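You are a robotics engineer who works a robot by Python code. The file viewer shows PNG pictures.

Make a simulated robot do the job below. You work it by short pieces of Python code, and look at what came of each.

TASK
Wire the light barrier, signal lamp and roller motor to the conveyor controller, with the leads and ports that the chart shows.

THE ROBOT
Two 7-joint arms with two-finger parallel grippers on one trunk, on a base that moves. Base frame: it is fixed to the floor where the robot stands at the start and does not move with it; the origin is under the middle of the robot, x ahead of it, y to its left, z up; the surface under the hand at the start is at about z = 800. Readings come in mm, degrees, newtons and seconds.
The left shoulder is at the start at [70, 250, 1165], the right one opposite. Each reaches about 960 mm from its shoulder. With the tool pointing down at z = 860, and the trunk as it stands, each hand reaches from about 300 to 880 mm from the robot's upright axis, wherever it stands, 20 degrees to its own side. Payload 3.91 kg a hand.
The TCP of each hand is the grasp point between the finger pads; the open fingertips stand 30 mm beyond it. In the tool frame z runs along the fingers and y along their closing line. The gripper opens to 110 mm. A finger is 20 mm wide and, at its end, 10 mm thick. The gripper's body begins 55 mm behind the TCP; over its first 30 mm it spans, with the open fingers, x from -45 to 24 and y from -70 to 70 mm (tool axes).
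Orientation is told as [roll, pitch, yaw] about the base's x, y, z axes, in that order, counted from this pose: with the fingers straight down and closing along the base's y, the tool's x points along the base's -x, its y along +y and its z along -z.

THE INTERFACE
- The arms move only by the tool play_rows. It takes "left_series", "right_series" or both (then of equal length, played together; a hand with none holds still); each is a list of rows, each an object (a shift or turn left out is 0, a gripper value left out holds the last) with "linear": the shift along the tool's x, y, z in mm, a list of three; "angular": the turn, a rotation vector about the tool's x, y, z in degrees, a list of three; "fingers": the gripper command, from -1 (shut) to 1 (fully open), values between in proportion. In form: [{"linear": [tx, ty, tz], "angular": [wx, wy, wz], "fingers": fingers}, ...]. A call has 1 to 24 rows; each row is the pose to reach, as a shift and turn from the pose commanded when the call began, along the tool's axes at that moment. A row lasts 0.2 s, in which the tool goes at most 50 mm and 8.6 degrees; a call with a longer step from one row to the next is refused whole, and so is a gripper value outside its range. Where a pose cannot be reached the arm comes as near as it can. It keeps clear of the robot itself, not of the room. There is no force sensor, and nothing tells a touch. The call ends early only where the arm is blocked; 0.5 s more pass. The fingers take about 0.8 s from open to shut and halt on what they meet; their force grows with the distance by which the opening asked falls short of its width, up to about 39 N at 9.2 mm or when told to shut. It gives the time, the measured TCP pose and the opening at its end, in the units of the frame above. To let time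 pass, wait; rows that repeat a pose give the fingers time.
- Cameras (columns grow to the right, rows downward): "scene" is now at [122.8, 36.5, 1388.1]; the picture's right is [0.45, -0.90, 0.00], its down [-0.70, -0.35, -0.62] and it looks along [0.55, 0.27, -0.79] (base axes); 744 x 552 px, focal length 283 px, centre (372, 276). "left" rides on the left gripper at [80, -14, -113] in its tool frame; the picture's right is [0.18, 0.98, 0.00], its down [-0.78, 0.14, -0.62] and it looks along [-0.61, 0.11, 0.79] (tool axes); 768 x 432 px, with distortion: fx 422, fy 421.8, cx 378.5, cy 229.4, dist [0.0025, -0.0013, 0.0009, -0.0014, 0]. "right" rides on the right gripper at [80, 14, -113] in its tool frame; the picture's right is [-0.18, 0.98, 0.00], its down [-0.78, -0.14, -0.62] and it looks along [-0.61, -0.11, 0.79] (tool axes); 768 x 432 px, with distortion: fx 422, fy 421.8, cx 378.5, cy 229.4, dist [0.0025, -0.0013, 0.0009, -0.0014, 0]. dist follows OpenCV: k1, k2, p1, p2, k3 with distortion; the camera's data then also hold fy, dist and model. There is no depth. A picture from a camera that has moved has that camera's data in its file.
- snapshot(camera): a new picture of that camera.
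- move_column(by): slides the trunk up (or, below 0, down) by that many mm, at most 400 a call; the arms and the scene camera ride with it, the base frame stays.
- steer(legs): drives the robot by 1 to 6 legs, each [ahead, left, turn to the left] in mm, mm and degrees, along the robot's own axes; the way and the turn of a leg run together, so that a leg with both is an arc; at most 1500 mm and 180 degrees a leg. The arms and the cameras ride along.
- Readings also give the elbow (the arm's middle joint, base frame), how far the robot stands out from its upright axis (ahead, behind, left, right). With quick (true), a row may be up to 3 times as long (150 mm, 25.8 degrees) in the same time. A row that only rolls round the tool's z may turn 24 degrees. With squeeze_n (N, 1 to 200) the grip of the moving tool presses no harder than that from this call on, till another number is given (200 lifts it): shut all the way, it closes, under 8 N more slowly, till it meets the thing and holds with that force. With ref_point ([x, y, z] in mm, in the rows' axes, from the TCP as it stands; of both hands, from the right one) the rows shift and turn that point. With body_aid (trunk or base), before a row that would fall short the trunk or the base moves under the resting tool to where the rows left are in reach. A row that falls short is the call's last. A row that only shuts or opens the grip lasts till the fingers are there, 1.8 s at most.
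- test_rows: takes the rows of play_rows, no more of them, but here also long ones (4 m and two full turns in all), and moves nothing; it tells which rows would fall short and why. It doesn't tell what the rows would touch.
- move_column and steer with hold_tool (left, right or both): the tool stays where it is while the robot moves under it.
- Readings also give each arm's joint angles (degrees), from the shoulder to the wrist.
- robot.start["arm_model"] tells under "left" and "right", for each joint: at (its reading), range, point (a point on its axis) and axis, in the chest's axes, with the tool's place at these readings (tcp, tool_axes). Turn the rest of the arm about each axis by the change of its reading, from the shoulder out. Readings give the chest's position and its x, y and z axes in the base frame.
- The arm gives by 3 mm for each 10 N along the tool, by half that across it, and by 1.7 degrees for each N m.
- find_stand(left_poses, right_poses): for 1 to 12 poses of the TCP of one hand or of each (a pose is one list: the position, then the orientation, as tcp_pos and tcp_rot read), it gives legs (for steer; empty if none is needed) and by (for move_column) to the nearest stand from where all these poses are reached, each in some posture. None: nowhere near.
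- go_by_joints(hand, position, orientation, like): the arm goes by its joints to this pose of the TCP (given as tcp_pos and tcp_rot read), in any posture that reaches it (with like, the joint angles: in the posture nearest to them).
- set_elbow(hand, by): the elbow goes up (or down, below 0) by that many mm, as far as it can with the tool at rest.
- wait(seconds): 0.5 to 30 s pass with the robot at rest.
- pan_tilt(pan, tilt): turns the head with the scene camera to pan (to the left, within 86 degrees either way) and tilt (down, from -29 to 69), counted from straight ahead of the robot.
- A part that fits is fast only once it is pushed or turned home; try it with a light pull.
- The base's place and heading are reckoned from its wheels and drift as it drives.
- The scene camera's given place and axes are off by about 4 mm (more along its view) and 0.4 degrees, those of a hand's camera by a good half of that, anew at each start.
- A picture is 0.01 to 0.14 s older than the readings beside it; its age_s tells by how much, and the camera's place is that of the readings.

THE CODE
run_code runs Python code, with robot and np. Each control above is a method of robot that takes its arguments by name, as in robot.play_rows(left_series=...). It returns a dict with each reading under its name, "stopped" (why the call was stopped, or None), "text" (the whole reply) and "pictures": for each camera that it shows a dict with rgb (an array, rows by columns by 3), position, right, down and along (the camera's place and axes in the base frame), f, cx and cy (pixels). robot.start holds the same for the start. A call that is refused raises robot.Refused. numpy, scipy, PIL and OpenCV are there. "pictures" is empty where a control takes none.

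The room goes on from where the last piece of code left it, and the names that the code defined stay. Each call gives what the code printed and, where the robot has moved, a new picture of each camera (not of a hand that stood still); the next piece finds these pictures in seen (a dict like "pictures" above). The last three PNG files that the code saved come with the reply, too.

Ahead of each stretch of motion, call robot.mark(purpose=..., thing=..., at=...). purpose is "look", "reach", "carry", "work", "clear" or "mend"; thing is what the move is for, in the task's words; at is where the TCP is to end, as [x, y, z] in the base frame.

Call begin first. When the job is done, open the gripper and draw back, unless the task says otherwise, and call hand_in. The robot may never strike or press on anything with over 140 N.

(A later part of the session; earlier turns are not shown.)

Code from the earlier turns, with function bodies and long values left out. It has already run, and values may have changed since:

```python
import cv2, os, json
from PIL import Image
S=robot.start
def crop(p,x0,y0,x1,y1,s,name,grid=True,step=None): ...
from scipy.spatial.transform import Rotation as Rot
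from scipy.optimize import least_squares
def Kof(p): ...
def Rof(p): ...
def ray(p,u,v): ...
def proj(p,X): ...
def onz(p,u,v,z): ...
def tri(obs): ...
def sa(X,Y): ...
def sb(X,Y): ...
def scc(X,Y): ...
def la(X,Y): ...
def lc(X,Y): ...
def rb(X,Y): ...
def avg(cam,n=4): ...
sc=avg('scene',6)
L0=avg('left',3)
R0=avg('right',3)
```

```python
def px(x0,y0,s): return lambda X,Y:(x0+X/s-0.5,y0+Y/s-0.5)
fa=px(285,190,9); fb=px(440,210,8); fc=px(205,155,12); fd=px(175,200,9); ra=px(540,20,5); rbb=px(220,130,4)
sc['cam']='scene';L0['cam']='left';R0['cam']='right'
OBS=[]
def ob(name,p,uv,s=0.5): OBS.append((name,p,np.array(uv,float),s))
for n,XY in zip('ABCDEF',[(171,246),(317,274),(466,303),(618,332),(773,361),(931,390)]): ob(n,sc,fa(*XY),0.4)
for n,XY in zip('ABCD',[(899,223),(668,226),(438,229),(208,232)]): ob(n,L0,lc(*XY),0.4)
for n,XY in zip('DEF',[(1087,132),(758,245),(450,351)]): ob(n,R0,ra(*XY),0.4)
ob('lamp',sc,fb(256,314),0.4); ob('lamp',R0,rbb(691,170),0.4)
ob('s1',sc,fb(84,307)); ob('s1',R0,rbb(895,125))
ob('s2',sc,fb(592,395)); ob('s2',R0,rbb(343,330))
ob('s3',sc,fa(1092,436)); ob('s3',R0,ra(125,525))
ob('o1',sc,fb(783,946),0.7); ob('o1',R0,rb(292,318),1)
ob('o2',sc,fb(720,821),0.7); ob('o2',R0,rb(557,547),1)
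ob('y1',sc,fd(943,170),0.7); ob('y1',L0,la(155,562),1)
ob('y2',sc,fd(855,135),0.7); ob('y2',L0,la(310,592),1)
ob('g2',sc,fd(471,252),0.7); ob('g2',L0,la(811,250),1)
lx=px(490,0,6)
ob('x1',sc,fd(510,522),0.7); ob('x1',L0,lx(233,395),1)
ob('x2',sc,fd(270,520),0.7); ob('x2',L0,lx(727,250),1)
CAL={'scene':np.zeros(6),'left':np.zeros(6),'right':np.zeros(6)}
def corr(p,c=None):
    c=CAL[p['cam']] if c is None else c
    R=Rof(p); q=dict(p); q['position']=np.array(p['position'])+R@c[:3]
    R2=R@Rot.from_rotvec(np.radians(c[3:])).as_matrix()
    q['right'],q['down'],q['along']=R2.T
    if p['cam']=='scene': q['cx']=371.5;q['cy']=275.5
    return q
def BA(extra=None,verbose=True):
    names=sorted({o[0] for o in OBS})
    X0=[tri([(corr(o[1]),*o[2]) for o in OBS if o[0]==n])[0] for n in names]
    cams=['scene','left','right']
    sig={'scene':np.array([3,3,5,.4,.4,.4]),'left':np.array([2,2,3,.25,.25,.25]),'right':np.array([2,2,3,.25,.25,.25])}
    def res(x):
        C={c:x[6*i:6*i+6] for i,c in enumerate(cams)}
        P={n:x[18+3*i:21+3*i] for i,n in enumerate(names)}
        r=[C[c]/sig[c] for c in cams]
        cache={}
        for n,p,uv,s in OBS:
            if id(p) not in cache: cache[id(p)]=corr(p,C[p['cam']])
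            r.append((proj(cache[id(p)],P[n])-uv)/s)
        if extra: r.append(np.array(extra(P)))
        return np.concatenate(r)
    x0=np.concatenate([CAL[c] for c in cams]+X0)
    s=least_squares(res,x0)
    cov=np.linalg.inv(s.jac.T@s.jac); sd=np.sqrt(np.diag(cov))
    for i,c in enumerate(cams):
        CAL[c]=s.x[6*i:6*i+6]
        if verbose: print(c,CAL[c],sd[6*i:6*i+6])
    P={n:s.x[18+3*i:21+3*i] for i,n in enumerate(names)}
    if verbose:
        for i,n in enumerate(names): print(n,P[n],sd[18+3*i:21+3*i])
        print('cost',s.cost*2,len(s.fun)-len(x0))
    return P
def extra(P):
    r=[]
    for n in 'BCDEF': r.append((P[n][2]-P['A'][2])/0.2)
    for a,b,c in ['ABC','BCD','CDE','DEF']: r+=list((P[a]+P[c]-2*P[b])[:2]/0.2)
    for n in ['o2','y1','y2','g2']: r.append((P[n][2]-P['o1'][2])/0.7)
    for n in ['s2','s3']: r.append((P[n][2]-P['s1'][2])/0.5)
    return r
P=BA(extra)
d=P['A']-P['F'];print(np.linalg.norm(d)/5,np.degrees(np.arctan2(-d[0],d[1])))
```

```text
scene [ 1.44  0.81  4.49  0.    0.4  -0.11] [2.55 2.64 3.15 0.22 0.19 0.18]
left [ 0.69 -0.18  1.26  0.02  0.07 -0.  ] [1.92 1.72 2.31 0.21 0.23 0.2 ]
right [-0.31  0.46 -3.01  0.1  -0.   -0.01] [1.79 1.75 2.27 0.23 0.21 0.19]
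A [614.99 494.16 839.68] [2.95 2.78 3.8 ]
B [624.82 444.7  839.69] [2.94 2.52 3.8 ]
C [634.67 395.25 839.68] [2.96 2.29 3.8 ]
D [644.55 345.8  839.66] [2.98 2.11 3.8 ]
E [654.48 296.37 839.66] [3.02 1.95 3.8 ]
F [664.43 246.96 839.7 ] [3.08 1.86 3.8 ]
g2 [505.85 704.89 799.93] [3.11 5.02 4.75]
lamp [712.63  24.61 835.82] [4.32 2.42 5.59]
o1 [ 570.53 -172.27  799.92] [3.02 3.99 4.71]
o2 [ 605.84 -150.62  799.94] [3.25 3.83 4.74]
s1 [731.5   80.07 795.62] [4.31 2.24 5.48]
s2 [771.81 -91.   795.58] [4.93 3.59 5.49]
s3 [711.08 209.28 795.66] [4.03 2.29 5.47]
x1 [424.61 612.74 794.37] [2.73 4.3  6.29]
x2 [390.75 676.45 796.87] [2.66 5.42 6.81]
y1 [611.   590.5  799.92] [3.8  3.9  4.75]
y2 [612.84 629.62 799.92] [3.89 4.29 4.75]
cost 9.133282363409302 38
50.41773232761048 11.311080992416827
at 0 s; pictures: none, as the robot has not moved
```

```python
scC=corr(sc); LC=corr(L0); RC=corr(R0)
ZT=792.5
f2=px(0,0,2)
for n,XY in dict(FL=(249,604),FR=(1244,870),BL=(516,326),Rmid=(1160,540)).items(): print('table',n,onz(scC,*f2(*XY),ZT))
def onplane(p,u,v,X0,n):
    o,r=ray(p,u,v); return o+r*((np.array(X0)-o)@n)/(r@n)
yaw=np.radians(11.3); nrm=np.array([np.cos(yaw),np.sin(yaw),0])
# motor
m1=onz(scC,*fb(635,478),ZT); m2=onz(scC,*fb(912,534),ZT); print('motor base',m1,m2,np.degrees(np.arctan2(-(m1-m2)[0],(m1-m2)[1])))
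print('motor port',onplane(scC,*fb(836,425),m1,nrm),'top',onplane(scC,*fb(757,293),m1,nrm),'cyl top',onplane(scC,*fb(990,138),m1+nrm*5,nrm))
m1=onz(scC,*fb(115,378),ZT); m2=onz(scC,*fb(332,417),ZT); print('lamp base',m1,m2,np.degrees(np.arctan2(-(m1-m2)[0],(m1-m2)[1])))
print('lamp port',onplane(scC,*fb(256,314),m1,nrm),'top',onplane(scC,*fb(187,195),m1,nrm),'tower top',onplane(scC,*f2(990,370),m1+nrm*30,nrm))
m1=onz(scC,*fc(265,692),ZT); m2=onz(scC,*fc(505,740),ZT); print('barrier base',m1,m2,np.degrees(np.arctan2(-(m1-m2)[0],(m1-m2)[1])))
print('barrier port',onplane(scC,*fc(318,584),m1,nrm),'top',onplane(scC,*fc(392,452),m1,nrm),'head top',onplane(scC,*fc(255,210),m1+nrm*10,nrm))
print('ctrl top',onplane(scC,*fa(1058,260),P['F'],nrm),'bottom',onplane(scC,*fa(1030,505),P['F'],nrm))
print('fence floor',onz(scC,*f2(340,500),0),onz(scC,*f2(170,470),0))
# leads
for n,pts in dict(or_=[(1042,627),(990,617),(870,634),(745,632),(683,663),(740,690),(880,670),(1010,647),(1058,659)]).items():
    W=np.array([onz(scC,*f2(*q),ZT+2) for q in pts]); print(n,W,np.linalg.norm(np.diff(W,axis=0),axis=1).sum())
for n,pts in dict(g=[(450,298),(380,325),(320,410),(270,520),(190,720),(168,830),(190,895),(265,920),(370,880),(480,720),(510,522),(540,350),(580,295)],y=[(810,172),(560,325),(270,520),(140,630),(90,710),(130,765),(220,760),(370,660),(510,522),(780,255),(900,208)]).items():
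    W=np.array([onz(scC,*fd(*q),ZT+2) for q in pts]); print(n,W,np.linalg.norm(np.diff(W,axis=0),axis=1).sum())
ZP=801
def plugdir(p,back,tip):
    a=onz(p,*back,ZP);b=onz(p,*tip,ZP);d=b-a;return a,b,np.linalg.norm(d),np.degrees(np.arctan2(d[1],d[0]))
print('o1',plugdir(RC,rb(372,195),rb(185,458)))
print('o2',plugdir(RC,rb(640,435),rb(450,678)))
print('y1',plugdir(LC,la(183,477),la(117,642)))
print('y2',plugdir(LC,la(342,510),la(268,672)))
print('g2',plugdir(LC,la(800,152),la(820,352)))
print('g1',plugdir(scC,fd(585,295),fd(610,192)))
```

```text
table FL [197.79 745.72 792.5 ]
table FR [ 414.52 -342.09  792.5 ]
table BL [841.09 873.14 792.5 ]
table Rmid [ 814.09 -258.19  792.5 ]
motor base [ 740.96 -110.17  792.5 ] [ 757.34 -196.7   792.5 ] 10.72385531960956
motor port [ 749.83 -154.57  833.95] top [ 740.98 -110.31  882.34] cyl top [ 752.51 -142.48  949.54]
lamp base [706.12  60.64 792.5 ] [722.2  -11.76 792.5 ] 12.518766036199997
lamp port [713.28  24.8  835.18] top [706.55  58.47 880.68] tower top [ 742.61   31.13 1012.57]
barrier base [566.09 766.25 792.5 ] [579.68 696.07 792.5 ] 10.960032455065324
barrier port [572.77 732.83 834.72] top [580.73 692.98 882.21] head top [586.85 713.38 937.95]
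ctrl top [671.06 213.79 899.16] bottom [671.12 213.48 798.67]
fence floor [ 698.16 1804.99    0.  ] [ 535.39 2446.69    0.  ]
or_ [[ 599.01 -134.21  794.5 ]
 [ 585.24  -75.21  794.5 ]
 [ 497.33   48.18  794.5 ]
 [ 433.42  182.43  794.5 ]
 [ 365.31  228.03  794.5 ]
 [ 364.88  154.87  794.5 ]
 [ 457.62   23.02  794.5 ]
 [ 554.06 -104.57  794.5 ]
 [ 562.92 -157.28  794.5 ]] 890.4838742353068
g [[490.83 701.37 794.5 ]
 [470.92 712.51 794.5 ]
 [433.47 700.79 794.5 ]
 [391.87 679.01 794.5 ]
 [324.76 640.33 794.5 ]
 [293.95 615.53 794.5 ]
 [280.93 593.05 794.5 ]
 [284.11 568.48 794.5 ]
 [306.59 552.73 794.5 ]
 [362.1  565.7  794.5 ]
 [424.2  612.7  794.5 ]
 [485.53 657.55 794.5 ]
 [511.21 664.04 794.5 ]] 541.5683248166786
y [[594.23 636.11 794.5 ]
 [497.35 659.94 794.5 ]
 [391.87 679.01 794.5 ]
 [342.55 679.86 794.5 ]
 [314.51 668.97 794.5 ]
 [305.45 642.92 794.5 ]
 [318.15 621.47 794.5 ]
 [364.48 610.57 794.5 ]
 [424.2  612.7  794.5 ]
 [556.28 617.69 794.5 ]
 [593.32 596.56 794.5 ]] 621.0448218274014
o1 (array([ 557.64, -153.31,  801.  ]), array([ 584.73, -194.69,  801.  ]), np.float64(49.462919017298105), np.float64(-56.797668528972864))
o2 (array([ 592.85, -131.72,  801.  ]), array([ 620.44, -173.09,  801.  ]), np.float64(49.72346424056296), np.float64(-56.293097807304406))
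y1 (array([585.46, 589.61, 801.  ]), array([635.35, 587.88, 801.  ]), np.float64(49.91973873130703), np.float64(-1.993524365837096))
y2 (array([587.81, 628.68, 801.  ]), array([637.9 , 627.11, 801.  ]), np.float64(50.11924084501135), np.float64(-1.7935639624546613))
g2 (array([484.36, 691.36, 801.  ]), array([528.18, 717.99, 801.  ]), np.float64(51.27336147155675), np.float64(31.282432711925907))
g1 (array([507.69, 655.66, 801.  ]), array([550.39, 683.44, 801.  ]), np.float64(50.942202523445495), np.float64(33.04709408556597))
at 0 s; pictures: none, as the robot has not moved
```

```python
crop(L0,600,0,768,432,3,'a.png')
crop(sc,0,0,270,340,4,'b.png')
```

```text
at 0 s; pictures: a.png, b.png
```

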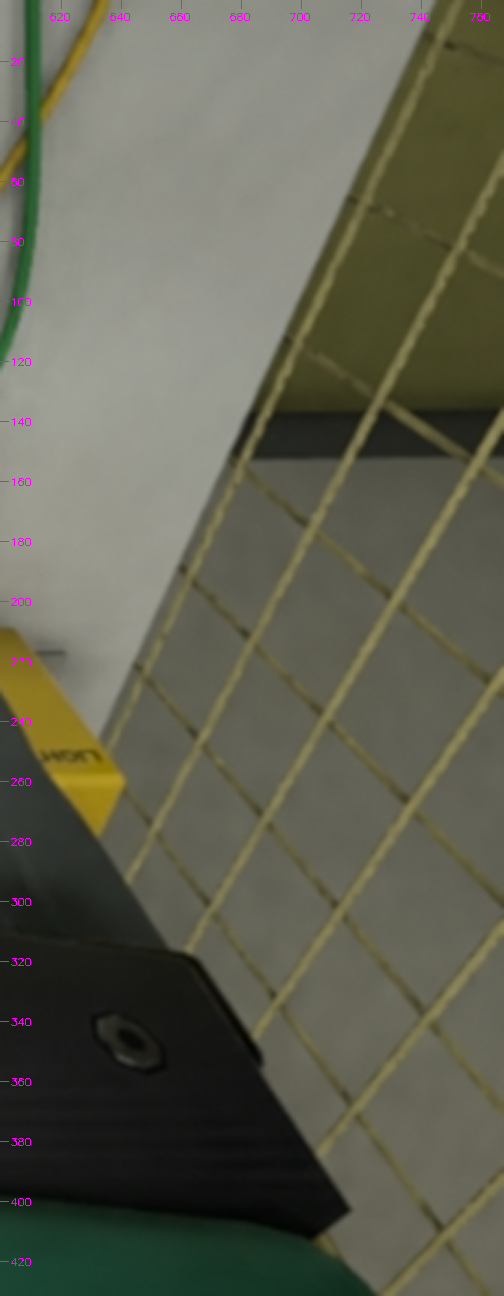

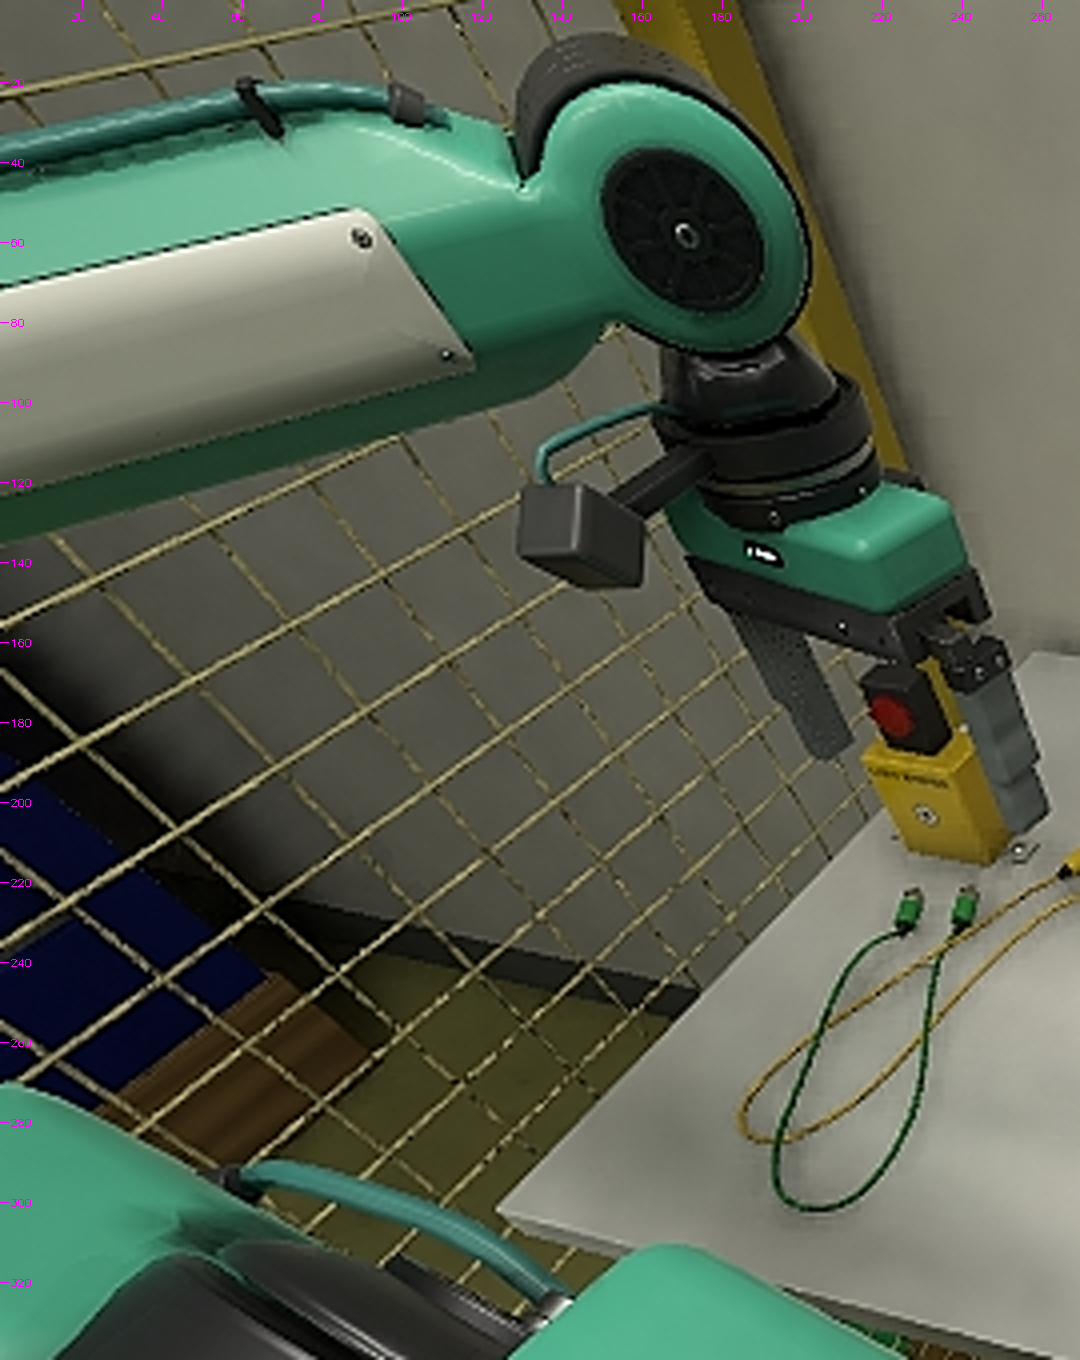

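```python
fl=px(600,0,3); fs=px(0,0,4)
E0=np.array([197.8,745.7,ZT]); ey=np.array([-np.sin(yaw),np.cos(yaw),0])
for d in [0,50,100,150,200,300]:
    a=np.array([onplane(LC,*fl(*q),E0+ey*d,ey) for q in [(382,403),(312,527),(250,640),(201,742),(156,833)]])
    b=np.array([onplane(scC,*fs(*q),E0+ey*d,ey) for q in [(95,580),(240,522),(318,487),(398,440)]])
    b=np.array([onplane(scC,*fs(*q),E0+ey*d,ey) for q in [(95,580),(178,663),(255,742),(325,808)]])
    c=np.array([onplane(scC,*fs(*q),E0+ey*d,ey) for q in [(83,745),(178,832),(265,903),(340,968)]])
    a2=np.array([onplane(LC,*fl(*q),E0+ey*d,ey) for q in [(243,470),(312,527),(397,598),(497,682)]])
    print(d,np.diff(a@nrm),a[:,2],'|',a2[:,2],'|',c[:,2],c@nrm)
def RT(rpy): return Rot.from_euler('xyz',rpy,degrees=True).as_matrix()@np.diag([-1,1,-1.])
def rpyof(R): return Rot.from_matrix(R@np.diag([-1,1,-1.])).as_euler('xyz',degrees=True)
print(RT([0,-30,0]))
def row(p0,R0_,p,R,f=None):
    d={'linear':[float(x) for x in R0_.T@(np.array(p)-p0)],'angular':[float(x) for x in np.degrees(Rot.from_matrix(R0_.T@R).as_rotvec())]}
    if f is not None: d['fingers']=float(f)
    return d
r=robot.test_rows(right_series=[row(np.array(S['right_tcp_pos']),RT(S['right_tcp_rot']),[590,-135,830],RT([0,-30,-56]))])
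print(r)
```

```text
0 [44.29 46.   44.99 45.45] [845.63 843.81 842.64 844.38 845.55] | [804.4  843.81 885.46 926.72] | [1095.47 1050.15 1005.5   960.14] [378.74 378.09 380.3  381.12]
50 [51.36 53.35 52.17 52.7 ] [788.96 786.86 785.49 787.51 788.87] | [741.15 786.86 835.15 882.99] | [1074.3  1025.66  977.72  929.04] [396.99 396.29 398.66 399.54]
100 [58.43 60.69 59.35 59.96] [732.29 729.9  728.35 730.64 732.19] | [677.89 729.9  784.84 839.27] | [1053.13 1001.16  949.95  897.94] [415.24 414.49 417.02 417.97]
150 [65.5  68.04 66.53 67.21] [675.62 672.94 671.2  673.78 675.51] | [614.64 672.94 734.52 795.55] | [1031.96  976.66  922.18  866.84] [433.49 432.69 435.38 436.39]
200 [72.57 75.38 73.72 74.47] [618.95 615.98 614.05 616.91 618.83] | [551.39 615.98 684.21 751.82] | [1010.78  952.17  894.41  835.74] [451.73 450.89 453.74 454.81]
300 [86.71 90.07 88.08 88.98] [505.61 502.06 499.76 503.17 505.47] | [424.89 502.06 583.59 664.37] | [968.44 903.18 838.87 773.54] [488.23 487.29 490.47 491.65]
[[-0.87  0.    0.5 ]
 [ 0.    1.    0.  ]
 [-0.5   0.   -0.87]]
{'stopped': None, 'text': 'every row is in reach', 'every row is in reach': '', 'pictures': {}}
at 0 s; pictures: scene
```

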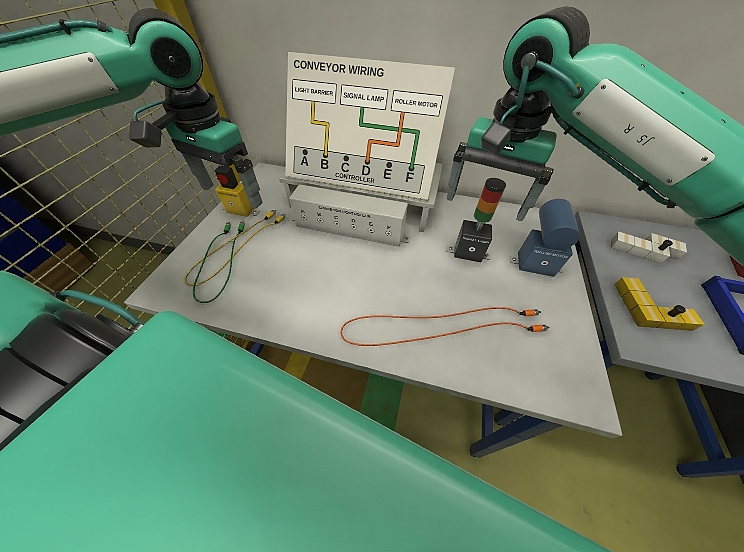

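```python
from scipy.spatial.transform import Slerp
from scipy.interpolate import CubicSpline, PchipInterpolator
TH=27.
ST={k:S[k] for k in S if k not in('pictures','text','arm_model')}
def upd(r):
    for k in r:
        if k not in('pictures','text'): ST[k]=r[k]
def pose(h): return np.array(ST[h+'_tcp_pos'],float),RT(ST[h+'_tcp_rot'])
def fing(w): return w/55.-1
def Rg(yawdeg,th=None): return RT([0,-(TH if th is None else th),yawdeg])
def path(p0,R0_,wps,vmax=40,wmax=7,nmin=2,ease=True):
    # smooth path through the waypoints [(p,R),...]; returns list of poses, one per row
    Ps=np.array([p0]+[w[0] for w in wps],float)
    rv=np.array([np.zeros(3)]+[Rot.from_matrix(R0_.T@w[1]).as_rotvec() for w in wps])
    seg=np.maximum(np.linalg.norm(np.diff(Ps,axis=0),axis=1)/vmax,np.degrees(np.linalg.norm(np.diff(rv,axis=0),axis=1))/wmax)+1e-6
    t=np.r_[0,np.cumsum(seg)]
    fp=PchipInterpolator(t,Ps);fr=PchipInterpolator(t,rv)
    for n in range(max(nmin,int(np.ceil(t[-1]))),200):
        if ease:
            v=np.minimum(1,np.minimum((np.arange(n)+1)/2.5,(n-np.arange(n))/3.)); s=np.cumsum(v)/v.sum()
        else: s=np.arange(1,n+1)/n
        pp=fp(s*t[-1]);rr=fr(s*t[-1])
        if np.linalg.norm(np.diff(np.vstack([p0,pp]),axis=0),axis=1).max()<=min(49,vmax*1.2) and np.degrees(np.linalg.norm(np.diff(np.vstack([np.zeros(3),rr]),axis=0),axis=1)).max()<=min(8.4,wmax*1.2): break
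    return [(a,R0_@Rot.from_rotvec(b).as_matrix()) for a,b in zip(pp,rr)]
LAST={}
def rows_for(h,wps,w=None,wfrom=0,base=None,**kw):
    p0,R0_=base if base is not None else pose(h)
    pl=path(p0,R0_,wps,**kw)
    return [row(p0,R0_,p,R,None if (w is None or i<wfrom) else fing(w)) for i,(p,R) in enumerate(pl)]
def show(r,h):
    print('stopped',r['stopped'],'t',r['time'],h,r[h+'_tcp_pos'],r[h+'_tcp_rot'],'w',r[h+'_grip_width'],'elbow',r[h+'_elbow'],'q',r[h+'_joint angles'])
def go(h,wps,w=None,wfrom=0,test=True,extra_kw={},**kw):
    rows=rows_for(h,wps,w,wfrom,**kw)
    assert len(rows)<=24,len(rows)
    if test:
        t=robot.test_rows(**{h+'_series':rows})
        if 'every row is in reach' not in t['text']: print('TEST',t['text']); return None
    r=robot.play_rows(**{h+'_series':rows},**extra_kw); upd(r); show(r,h)
    p,R=pose(h); print('rows',len(rows),'err',p-wps[-1][0],np.degrees(Rot.from_matrix(R@wps[-1][1].T).as_rotvec()))
    return r
def snap(cam,n=3):
    p=avg(cam,n); p['cam']=cam
    if cam!='scene': p['tcp']=pose(cam)
    return p
def hd(y): return np.array([np.cos(np.radians(y)),np.sin(np.radians(y)),0])
UP=np.array([0,0,1.])
R=Rg(-56.3)
T=np.array([605.8,-151,ZT+6.5])+hd(-56.3)*2
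pre=T-R[:,2]*30-R[:,2]*45+UP*20
print(pre)
robot.mark(purpose='reach',thing='orange lead, first plug',at=[float(x) for x in pre])
r=go('right',[(pre,R)],w=34)
R1=snap('right')
crop(R1,250,0,550,250,4,'a.png')
```

```text
[ 588.02 -124.34  885.83]
stopped None t 3.1 right [586.5, -125.3, 888.0] [-0.1, -26.9, -56.1] w 33.8 elbow [437.1, -407.5, 1119.5] q [83.7, 25.8, -97.8, 102.1, -117.4, 99.6, -46.7]
rows 10 err [-1.52 -0.96  2.17] [0.03 0.13 0.15]
at 3 s; pictures: scene, right, a.png
```

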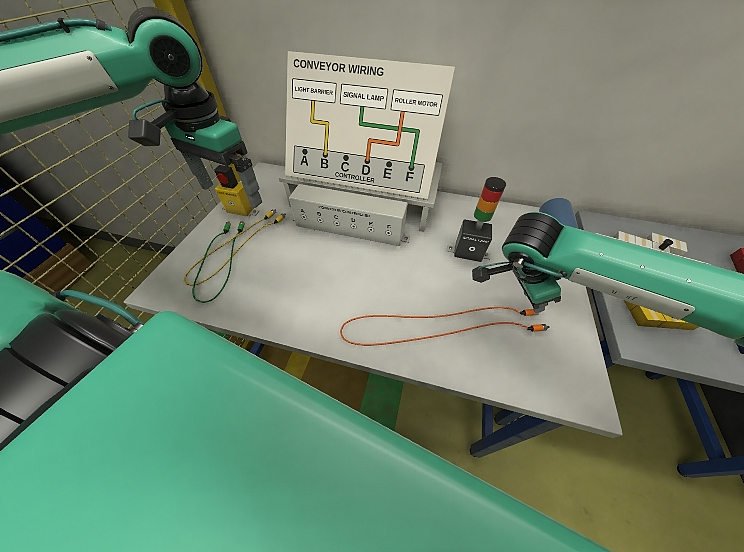

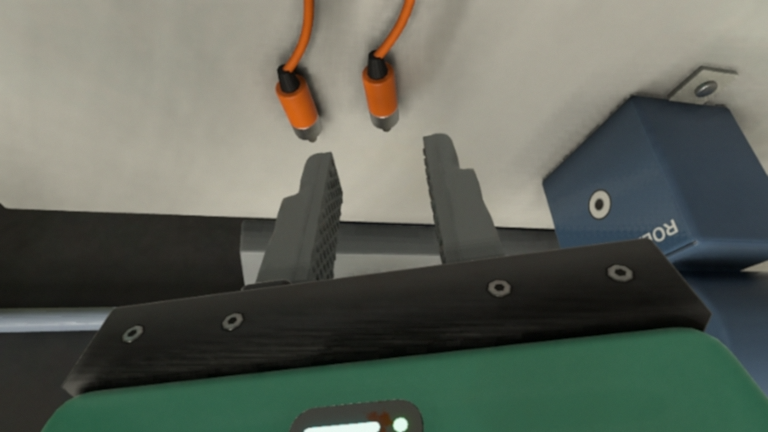

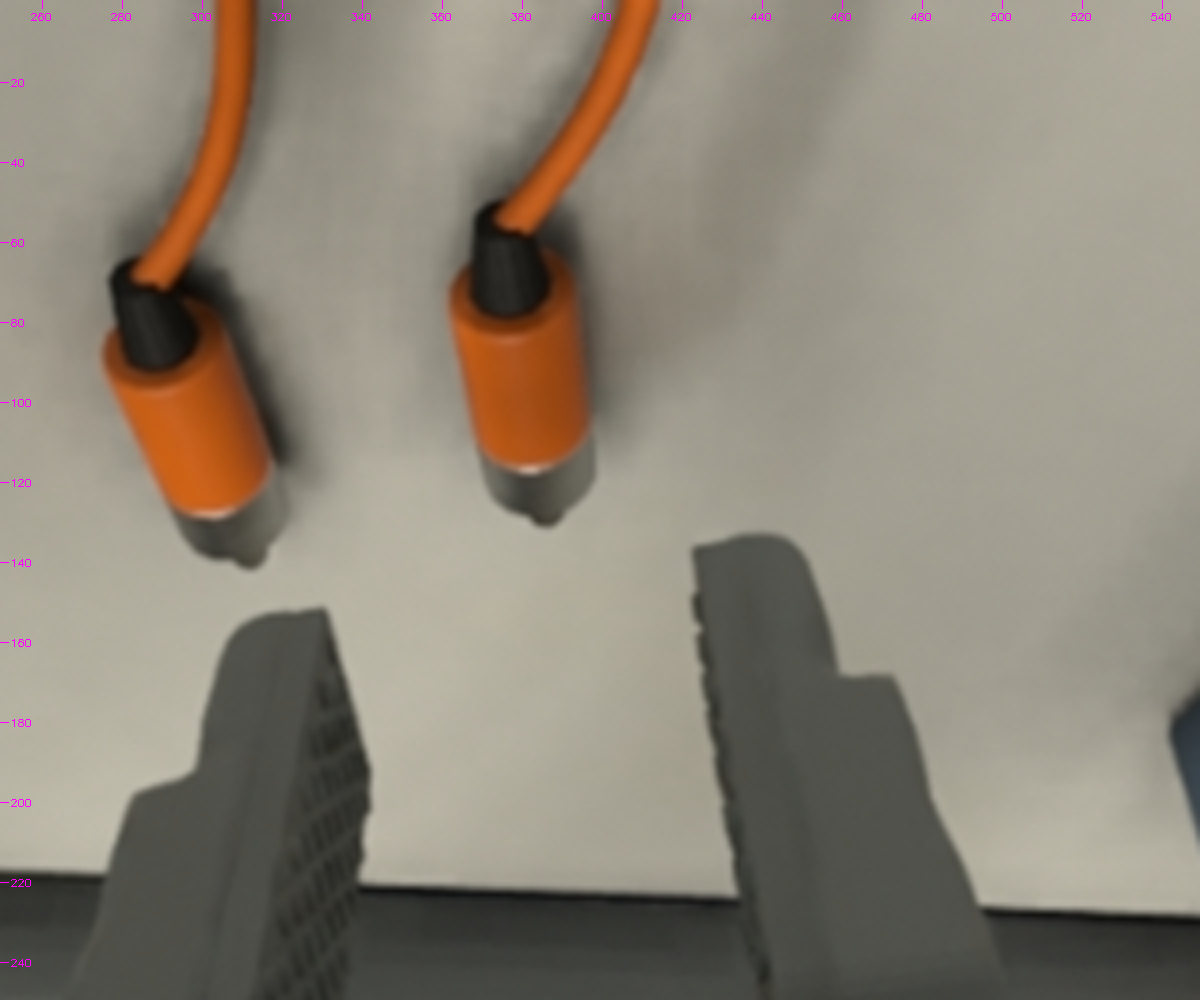

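```python
def tool2w(p,x): return p['tcp'][0]+np.array(x,float)@p['tcp'][1].T
R0['tcp']=(np.array(S['right_tcp_pos']),RT(S['right_tcp_rot'])); L0['tcp']=(np.array(S['left_tcp_pos']),RT(S['left_tcp_rot']))
for p in (R0,R1,L0):
    print(p['tcp'][1].T@(p['position']-p['tcp'][0]), (p['tcp'][1].T@Rof(p)).ravel().round(4).tolist())
for x in [(10,-16.9,30),(10,16.9,30),(-10,-16.9,30),(-10,16.9,30)]: print(x,proj(R1,tool2w(R1,x)),proj(corr(R1),tool2w(R1,x)))
for x in [(10,-55,30),(10,55,30),(-10,-55,30),(-10,55,30)]: print(x,proj(R0,tool2w(R0,x)),proj(L0,tool2w(L0,x)))
crop(R1,540,50,768,260,5,'a.png')
a=cv2.resize(R0['rgb'][100:230,190:290],None,fx=6,fy=6,interpolation=cv2.INTER_CUBIC);b=cv2.resize(R0['rgb'][100:230,500:600],None,fx=6,fy=6,interpolation=cv2.INTER_CUBIC)
Image.fromarray(np.hstack([a,b])).save('b.png')
a=cv2.resize(L0['rgb'][100:230,180:280],None,fx=6,fy=6,interpolation=cv2.INTER_CUBIC);b=cv2.resize(L0['rgb'][100:230,490:590],None,fx=6,fy=6,interpolation=cv2.INTER_CUBIC)
Image.fromarray(np.hstack([a,b])).save('c.png')
print(robot.wait.__doc__)
```

```text
[  79.4    13.7  -112.49] [-0.1782, -0.7765, -0.6044, 0.984, -0.1401, -0.1101, 0.0008, -0.6144, 0.789]
[  80.39   17.28 -111.46] [-0.1781, -0.7759, -0.6052, 0.984, -0.1391, -0.1112, 0.0021, -0.6153, 0.7883]
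[  80.7   -14.5  -114.37] [0.1776, -0.7766, -0.6044, 0.9841, 0.1397, 0.1097, -0.0007, -0.6143, 0.7891]
(10, -16.9, 30) [322.87 155.49] [324.77 156.41]
(10, 16.9, 30) [412.56 140.89] [412.75 142.12]
(-10, -16.9, 30) [335.69 199.25] [337.21 199.38]
(-10, 16.9, 30) [419.13 186.67] [419.19 187.03]
(10, -55, 30) [234.62 166.8 ] [232.66 120.09]
(10, 55, 30) [527.84 118.54] [521.46 167.72]
(-10, -55, 30) [253.29 208.81] [234.26 168.03]
(-10, 55, 30) [526.01 167.21] [503.21 209.04]
None
at 3 s; pictures: a.png, b.png, c.png
```

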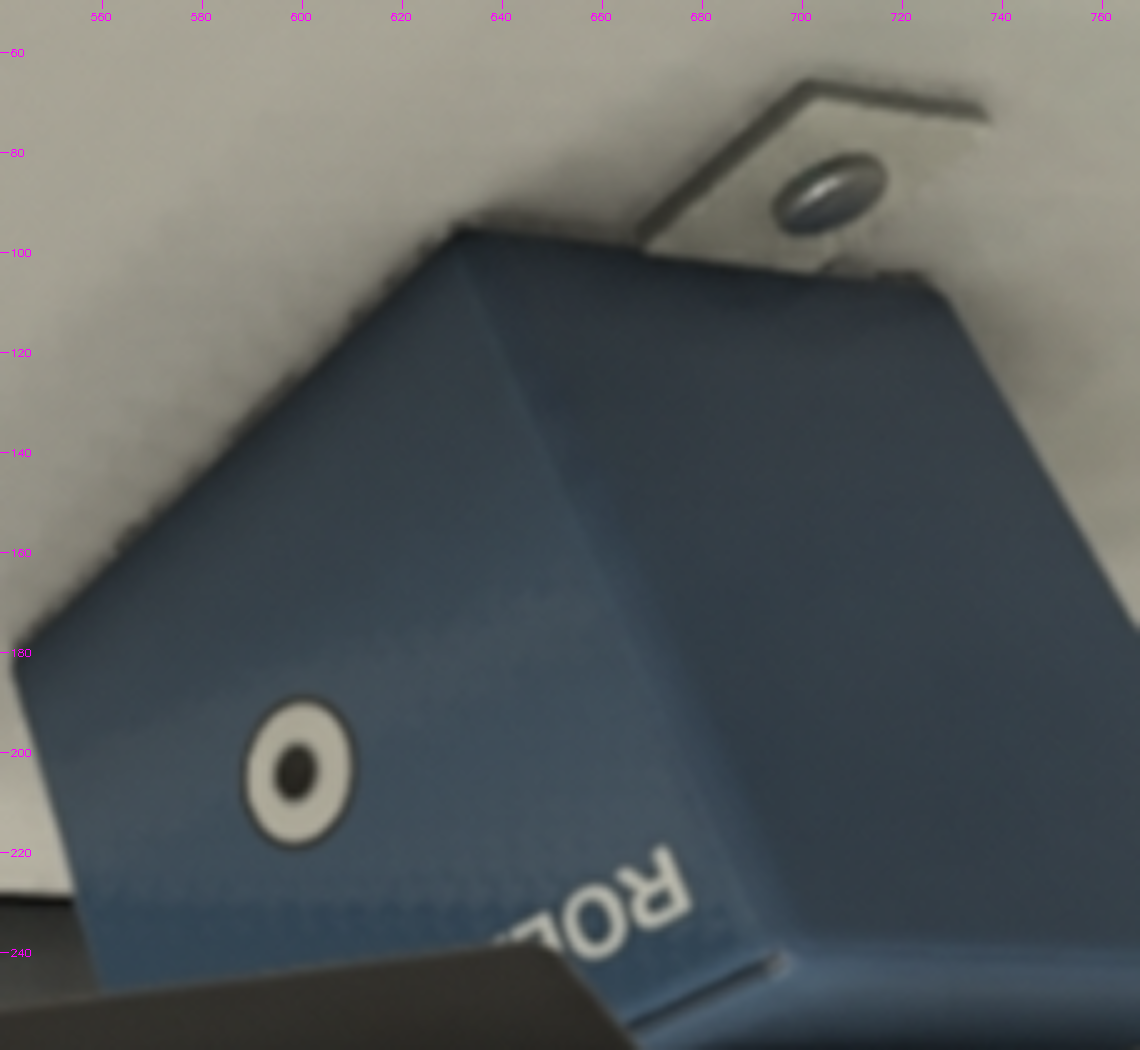

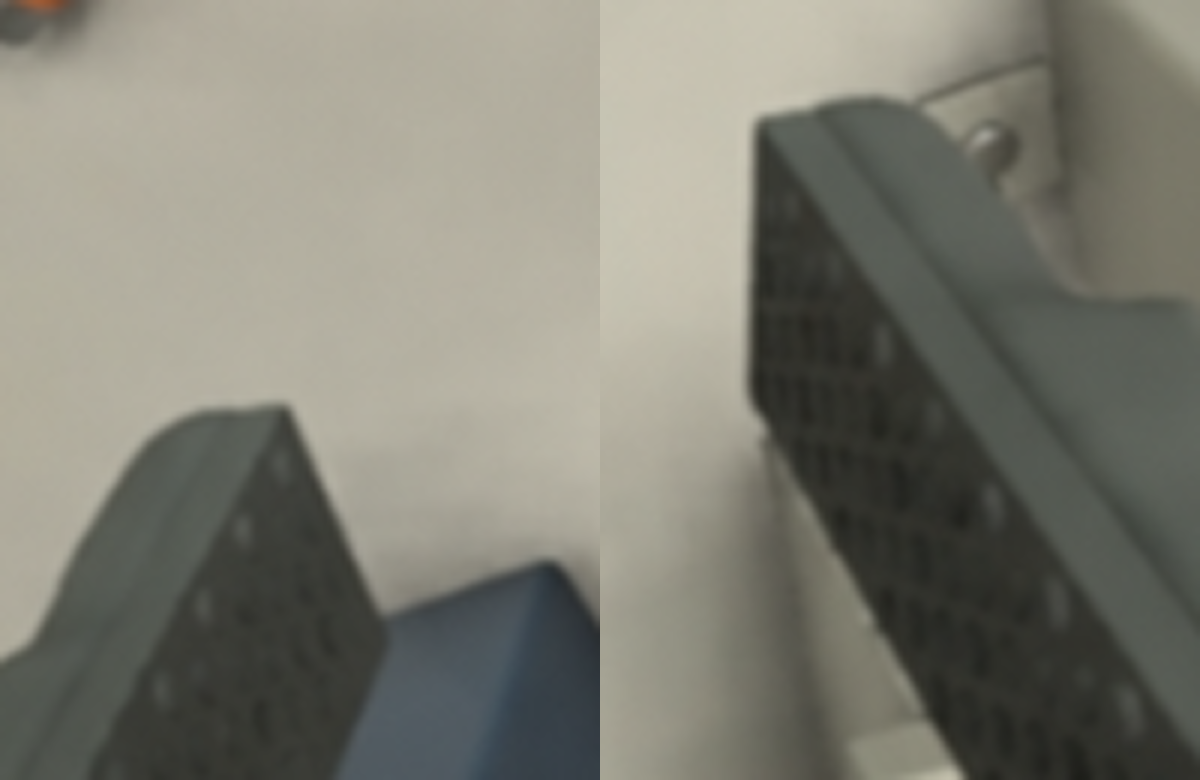

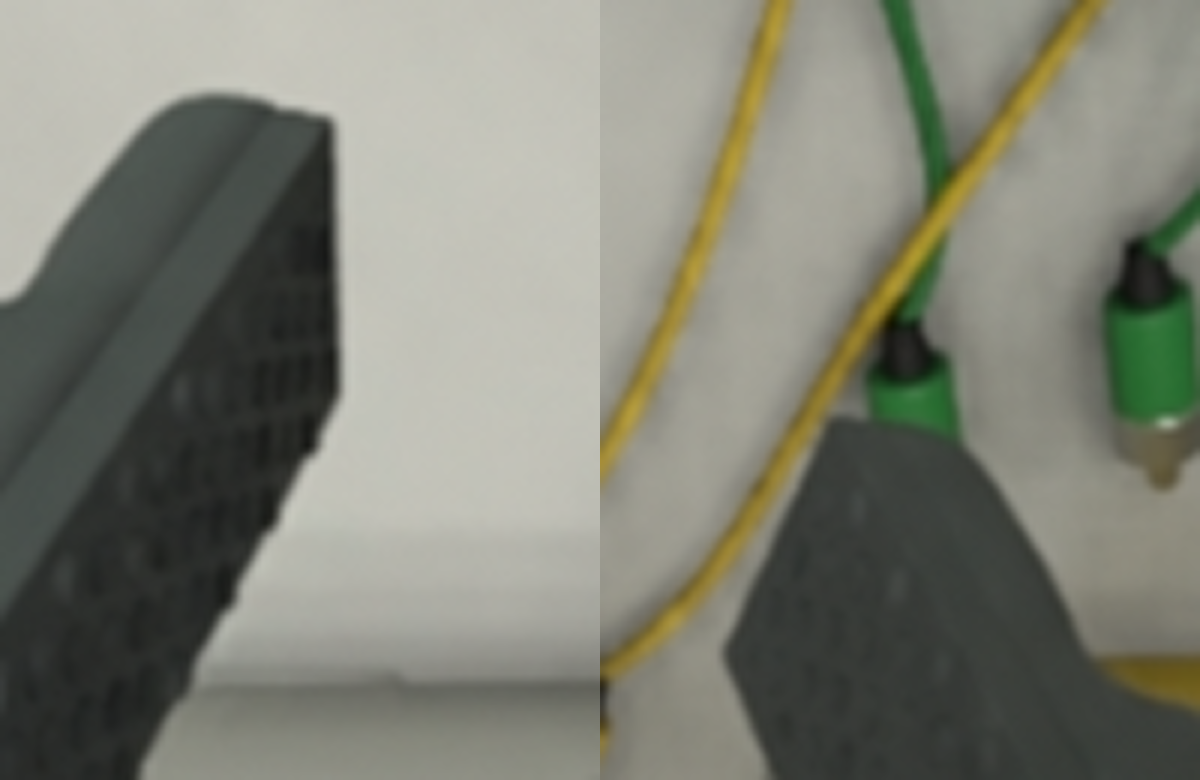

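```python
s=robot.snapshot(camera='right'); print(s['text']); print(s['pictures']['right']['position'],R1['position'],r['pictures']['right']['position'] if r['pictures'] else None, seen['right']['position']); print(r['text'])
```

```text
taken
[532.9 -14.2 951. ] [532.9 -14.2 951. ] None [532.9 -14.2 951. ]
time: 3.1
left_tcp_pos: [410.9, 466.3, 1087.2]
left_tcp_rot: [-0.2, 0.0, 0.0]
left_grip_width: 110.0
left_joint angles: [4.3, 100.3, 8.2, 120.8, 105.3, -95.3, 31.8]
left_elbow: [82.3, 639.5, 1238.4]
right_tcp_pos: [586.5, -125.3, 888.0]
right_tcp_rot: [-0.1, -26.9, -56.1]
right_grip_width: 33.8
right_joint angles: [83.7, 25.8, -97.8, 102.1, -117.4, 99.6, -46.7]
right_elbow: [437.1, -407.5, 1119.5]
right joints allow a turn about the tool's z of: [230.0, -130.0]
trunk travel left (down, up): [-600.0, 340.0]
robot x, y, heading: [-1.3, 3.5, 0.2]
stands out: [632.0, 290.0, 724.0, 474.0]
chest position: [3.6, 1.8, 1162.7]
chest axes: [[1.0, 0.0, -0.0032], [0.0, 1.0, -0.0014], [0.0032, 0.0014, 1.0]]
head pan, tilt: [26.4, 51.7]
at 3 s; pictures: none, as the robot has not moved
```

```python
r=robot.wait(seconds=0.5); upd(r); print(r['text'])
for h in('right','left'):
    p=snap(h,1); print(p['position'],p['tcp'][1].T@(p['position']-p['tcp'][0]))
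print(robot.snapshot(camera='scene')['pictures']['scene']['position'])
```

```text
time: 3.6
left_tcp_pos: [410.9, 466.3, 1087.2]
left_tcp_rot: [-0.2, 0.0, 0.0]
left_grip_width: 110.0
left_joint angles: [4.3, 100.3, 8.2, 120.8, 105.3, -95.3, 31.8]
left_elbow: [82.3, 639.5, 1238.4]
right_tcp_pos: [586.6, -125.3, 888.0]
right_tcp_rot: [-0.1, -26.9, -56.1]
right_grip_width: 33.8
right_joint angles: [83.7, 25.8, -97.8, 102.1, -117.3, 99.6, -46.7]
right_elbow: [437.1, -407.5, 1119.5]
trunk travel left (down, up): [-600.0, 340.0]
robot x, y, heading: [-1.3, 3.5, 0.2]
stands out: [632.0, 290.0, 724.0, 474.0]
chest position: [3.6, 1.8, 1162.7]
chest axes: [[1.0, 0.0, -0.0032], [0.0, 1.0, -0.0014], [0.0032, 0.0014, 1.0]]
head pan, tilt: [26.4, 51.7]
[533.  -14.3 951. ] [  80.32   17.23 -111.42]
[ 330.3  452.1 1201.7] [  80.6   -14.6  -114.45]
[ 122.7   35.8 1386.3]
at 4 s; pictures: scene
```

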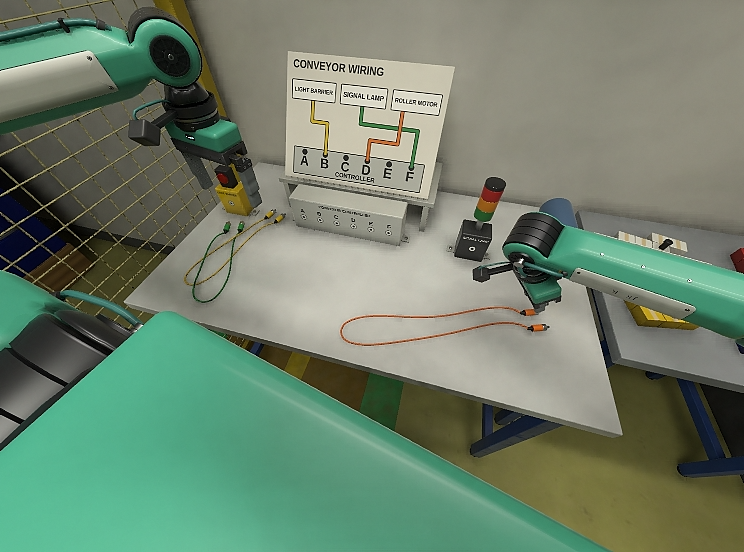

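```python
from scipy.spatial import ConvexHull
from scipy import ndimage as ndi
NOMP={'right':np.array([80,14,-113.]),'left':np.array([80,-14,-113.])}
def orth(M): U,_,Vt=np.linalg.svd(M); return U@Vt
NOMR={'right':orth(np.array([[-0.1780,-0.7764,-0.6046],[0.984,-0.1398,-0.1103],[0.001,-0.6145,0.7889]])),'left':orth(np.array([[0.1778,-0.7764,-0.6046],[0.984,0.1398,0.1101],[-0.001,-0.6145,0.7889]]))}
def mount(h,c=None):
    c=CAL[h] if c is None else c
    return NOMP[h]+NOMR[h]@c[:3], NOMR[h]@Rot.from_rotvec(np.radians(c[3:])).as_matrix()
def toolprior(p):
    h=p['cam']; Rt=Rof(p)@NOMR[h].T; pt=p['position']-Rt@NOMP[h]
    return (pt+p['tcp'][0])/2,Rt
def toolpose(p,e=None):
    if 'prior' not in p: p['prior']=toolprior(p)
    e=p.get('e',np.zeros(6)) if e is None else e
    pt,Rt=p['prior']; return pt+e[:3],Rt@Rot.from_rotvec(np.radians(e[3:])).as_matrix()
def mk(p,pos,R):
    q={k:p[k] for k in('f','cx','cy','fy','dist','cam','rgb') if k in p}; q['position']=pos; q['right'],q['down'],q['along']=R.T; q['R']=R; return q
def camw(p,c=None,e=None):
    if p['cam']=='scene':
        q=corr(p,c); q['R']=Rof(q); return q
    mp,mR=mount(p['cam'],c); pt,Rt=toolpose(p,e); return mk(p,pt+Rt@mp,Rt@mR)
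def camt(p,c=None):
    mp,mR=mount(p['cam'],c); return mk(p,mp,mR)
def pj(q,X):
    c=(np.asarray(X,float)-q['position'])@q['R']; x=c[...,0]/c[...,2]; y=c[...,1]/c[...,2]
    if 'dist' in q:
        k1,k2,p1,p2,_=q['dist']; r2=x*x+y*y; g=1+k1*r2+k2*r2*r2
        x,y=x*g+2*p1*x*y+p2*(r2+2*x*x), y*g+p1*(r2+2*y*y)+2*p2*x*y
    return np.stack([q['f']*x+q['cx'],q.get('fy',q['f'])*y+q['cy']],-1)
ANG=np.linspace(0,2*np.pi,40,endpoint=False)
def circ(c,d,r):
    a=np.cross(d,[0.1,0.2,1.]);a/=np.linalg.norm(a);b=np.cross(d,a)
    return c+r*(np.outer(np.cos(ANG),a)+np.outer(np.sin(ANG),b))
def hulld(uv,pts):
    H=ConvexHull(uv); return (pts@H.equations[:,:2].T+H.equations[:,2]).max(1)
def colscore(rgb,col):
    f=rgb.astype(float); R_,G,B=f[...,0],f[...,1],f[...,2]
    return {'o':R_-B,'y':(R_+G)/2-B,'g':G-(R_+B)/2}[col]
def body_contour(p,seed,col,rad=40,frac=0.5,open_px=0):
    s=4; x0=int(max(0,seed[0]-rad));y0=int(max(0,seed[1]-rad));x1=int(min(768,seed[0]+rad));y1=int(min(432,seed[1]+rad))
    im=cv2.resize(p['rgb'][y0:y1,x0:x1],None,fx=s,fy=s,interpolation=cv2.INTER_CUBIC)
    sc_=colscore(im,col); X,Y=int((seed[0]-x0+.5)*s),int((seed[1]-y0+.5)*s)
    v=np.median(sc_[Y-6:Y+7,X-6:X+7]); bg=np.median(sc_)
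    m=(sc_>bg+(v-bg)*frac).astype(np.uint8)
    lab,n=ndi.label(m); m=(lab==lab[Y,X]).astype(np.uint8)
    c=max(cv2.findContours(m,cv2.RETR_EXTERNAL,cv2.CHAIN_APPROX_NONE)[0],key=len)[:,0,:].astype(float)
    pts=(c+.5)/s-.5+[x0,y0]
    dd=hulld(pts,pts); return pts[dd>-0.6][::4]
def overlay(p,box,s,name,ptsets=(),curves=()):
    x0,y0,x1,y1=[int(v) for v in box]; x0=max(x0,0);y0=max(y0,0)
    im=cv2.resize(p['rgb'][y0:y1,x0:x1],None,fx=s,fy=s,interpolation=cv2.INTER_CUBIC).copy()
    T_=lambda uv:np.round((np.atleast_2d(uv)-[x0,y0]+.5)*s-.5).astype(np.int32)
    for uv in ptsets:
        for a in T_(uv): cv2.circle(im,(int(a[0]),int(a[1])),2,(255,0,255),-1)
    for uv in curves: cv2.polylines(im,[T_(uv)],True,(0,255,255),1,cv2.LINE_AA)
    if name: Image.fromarray(im).save(name)
    return im
CON={}
CON['o2R1']=body_contour(R1,(380,98),'o',50,0.35);CON['o1R1']=body_contour(R1,(298,110),'o',50,0.35)
CON['o1R0']=body_contour(R0,rb(292,318),'o',22,0.4);CON['o2R0']=body_contour(R0,rb(557,547),'o',22,0.4)
overlay(R1,(260,30,420,150),7,'a.png',[CON['o2R1'],CON['o1R1']])
overlay(R0,(130,25,230,115),10,'b.png',[CON['o2R0'],CON['o1R0']])
def scr(p,uv):
    return overlay(p,(uv[0]-18,uv[1]-18,uv[0]+18,uv[1]+18),8,None,[np.array(uv,float)])
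SR=[(133,333),(232,321),(499,288),(620,272)];SL=[(141,285),(266,299),(541,334),(643,347)]
Image.fromarray(np.vstack([np.hstack([scr(R0,u) for u in SR]),np.hstack([scr(L0,u) for u in SL])])).save('c.png')
```

```text
at 4 s; pictures: a.png, b.png, c.png
```

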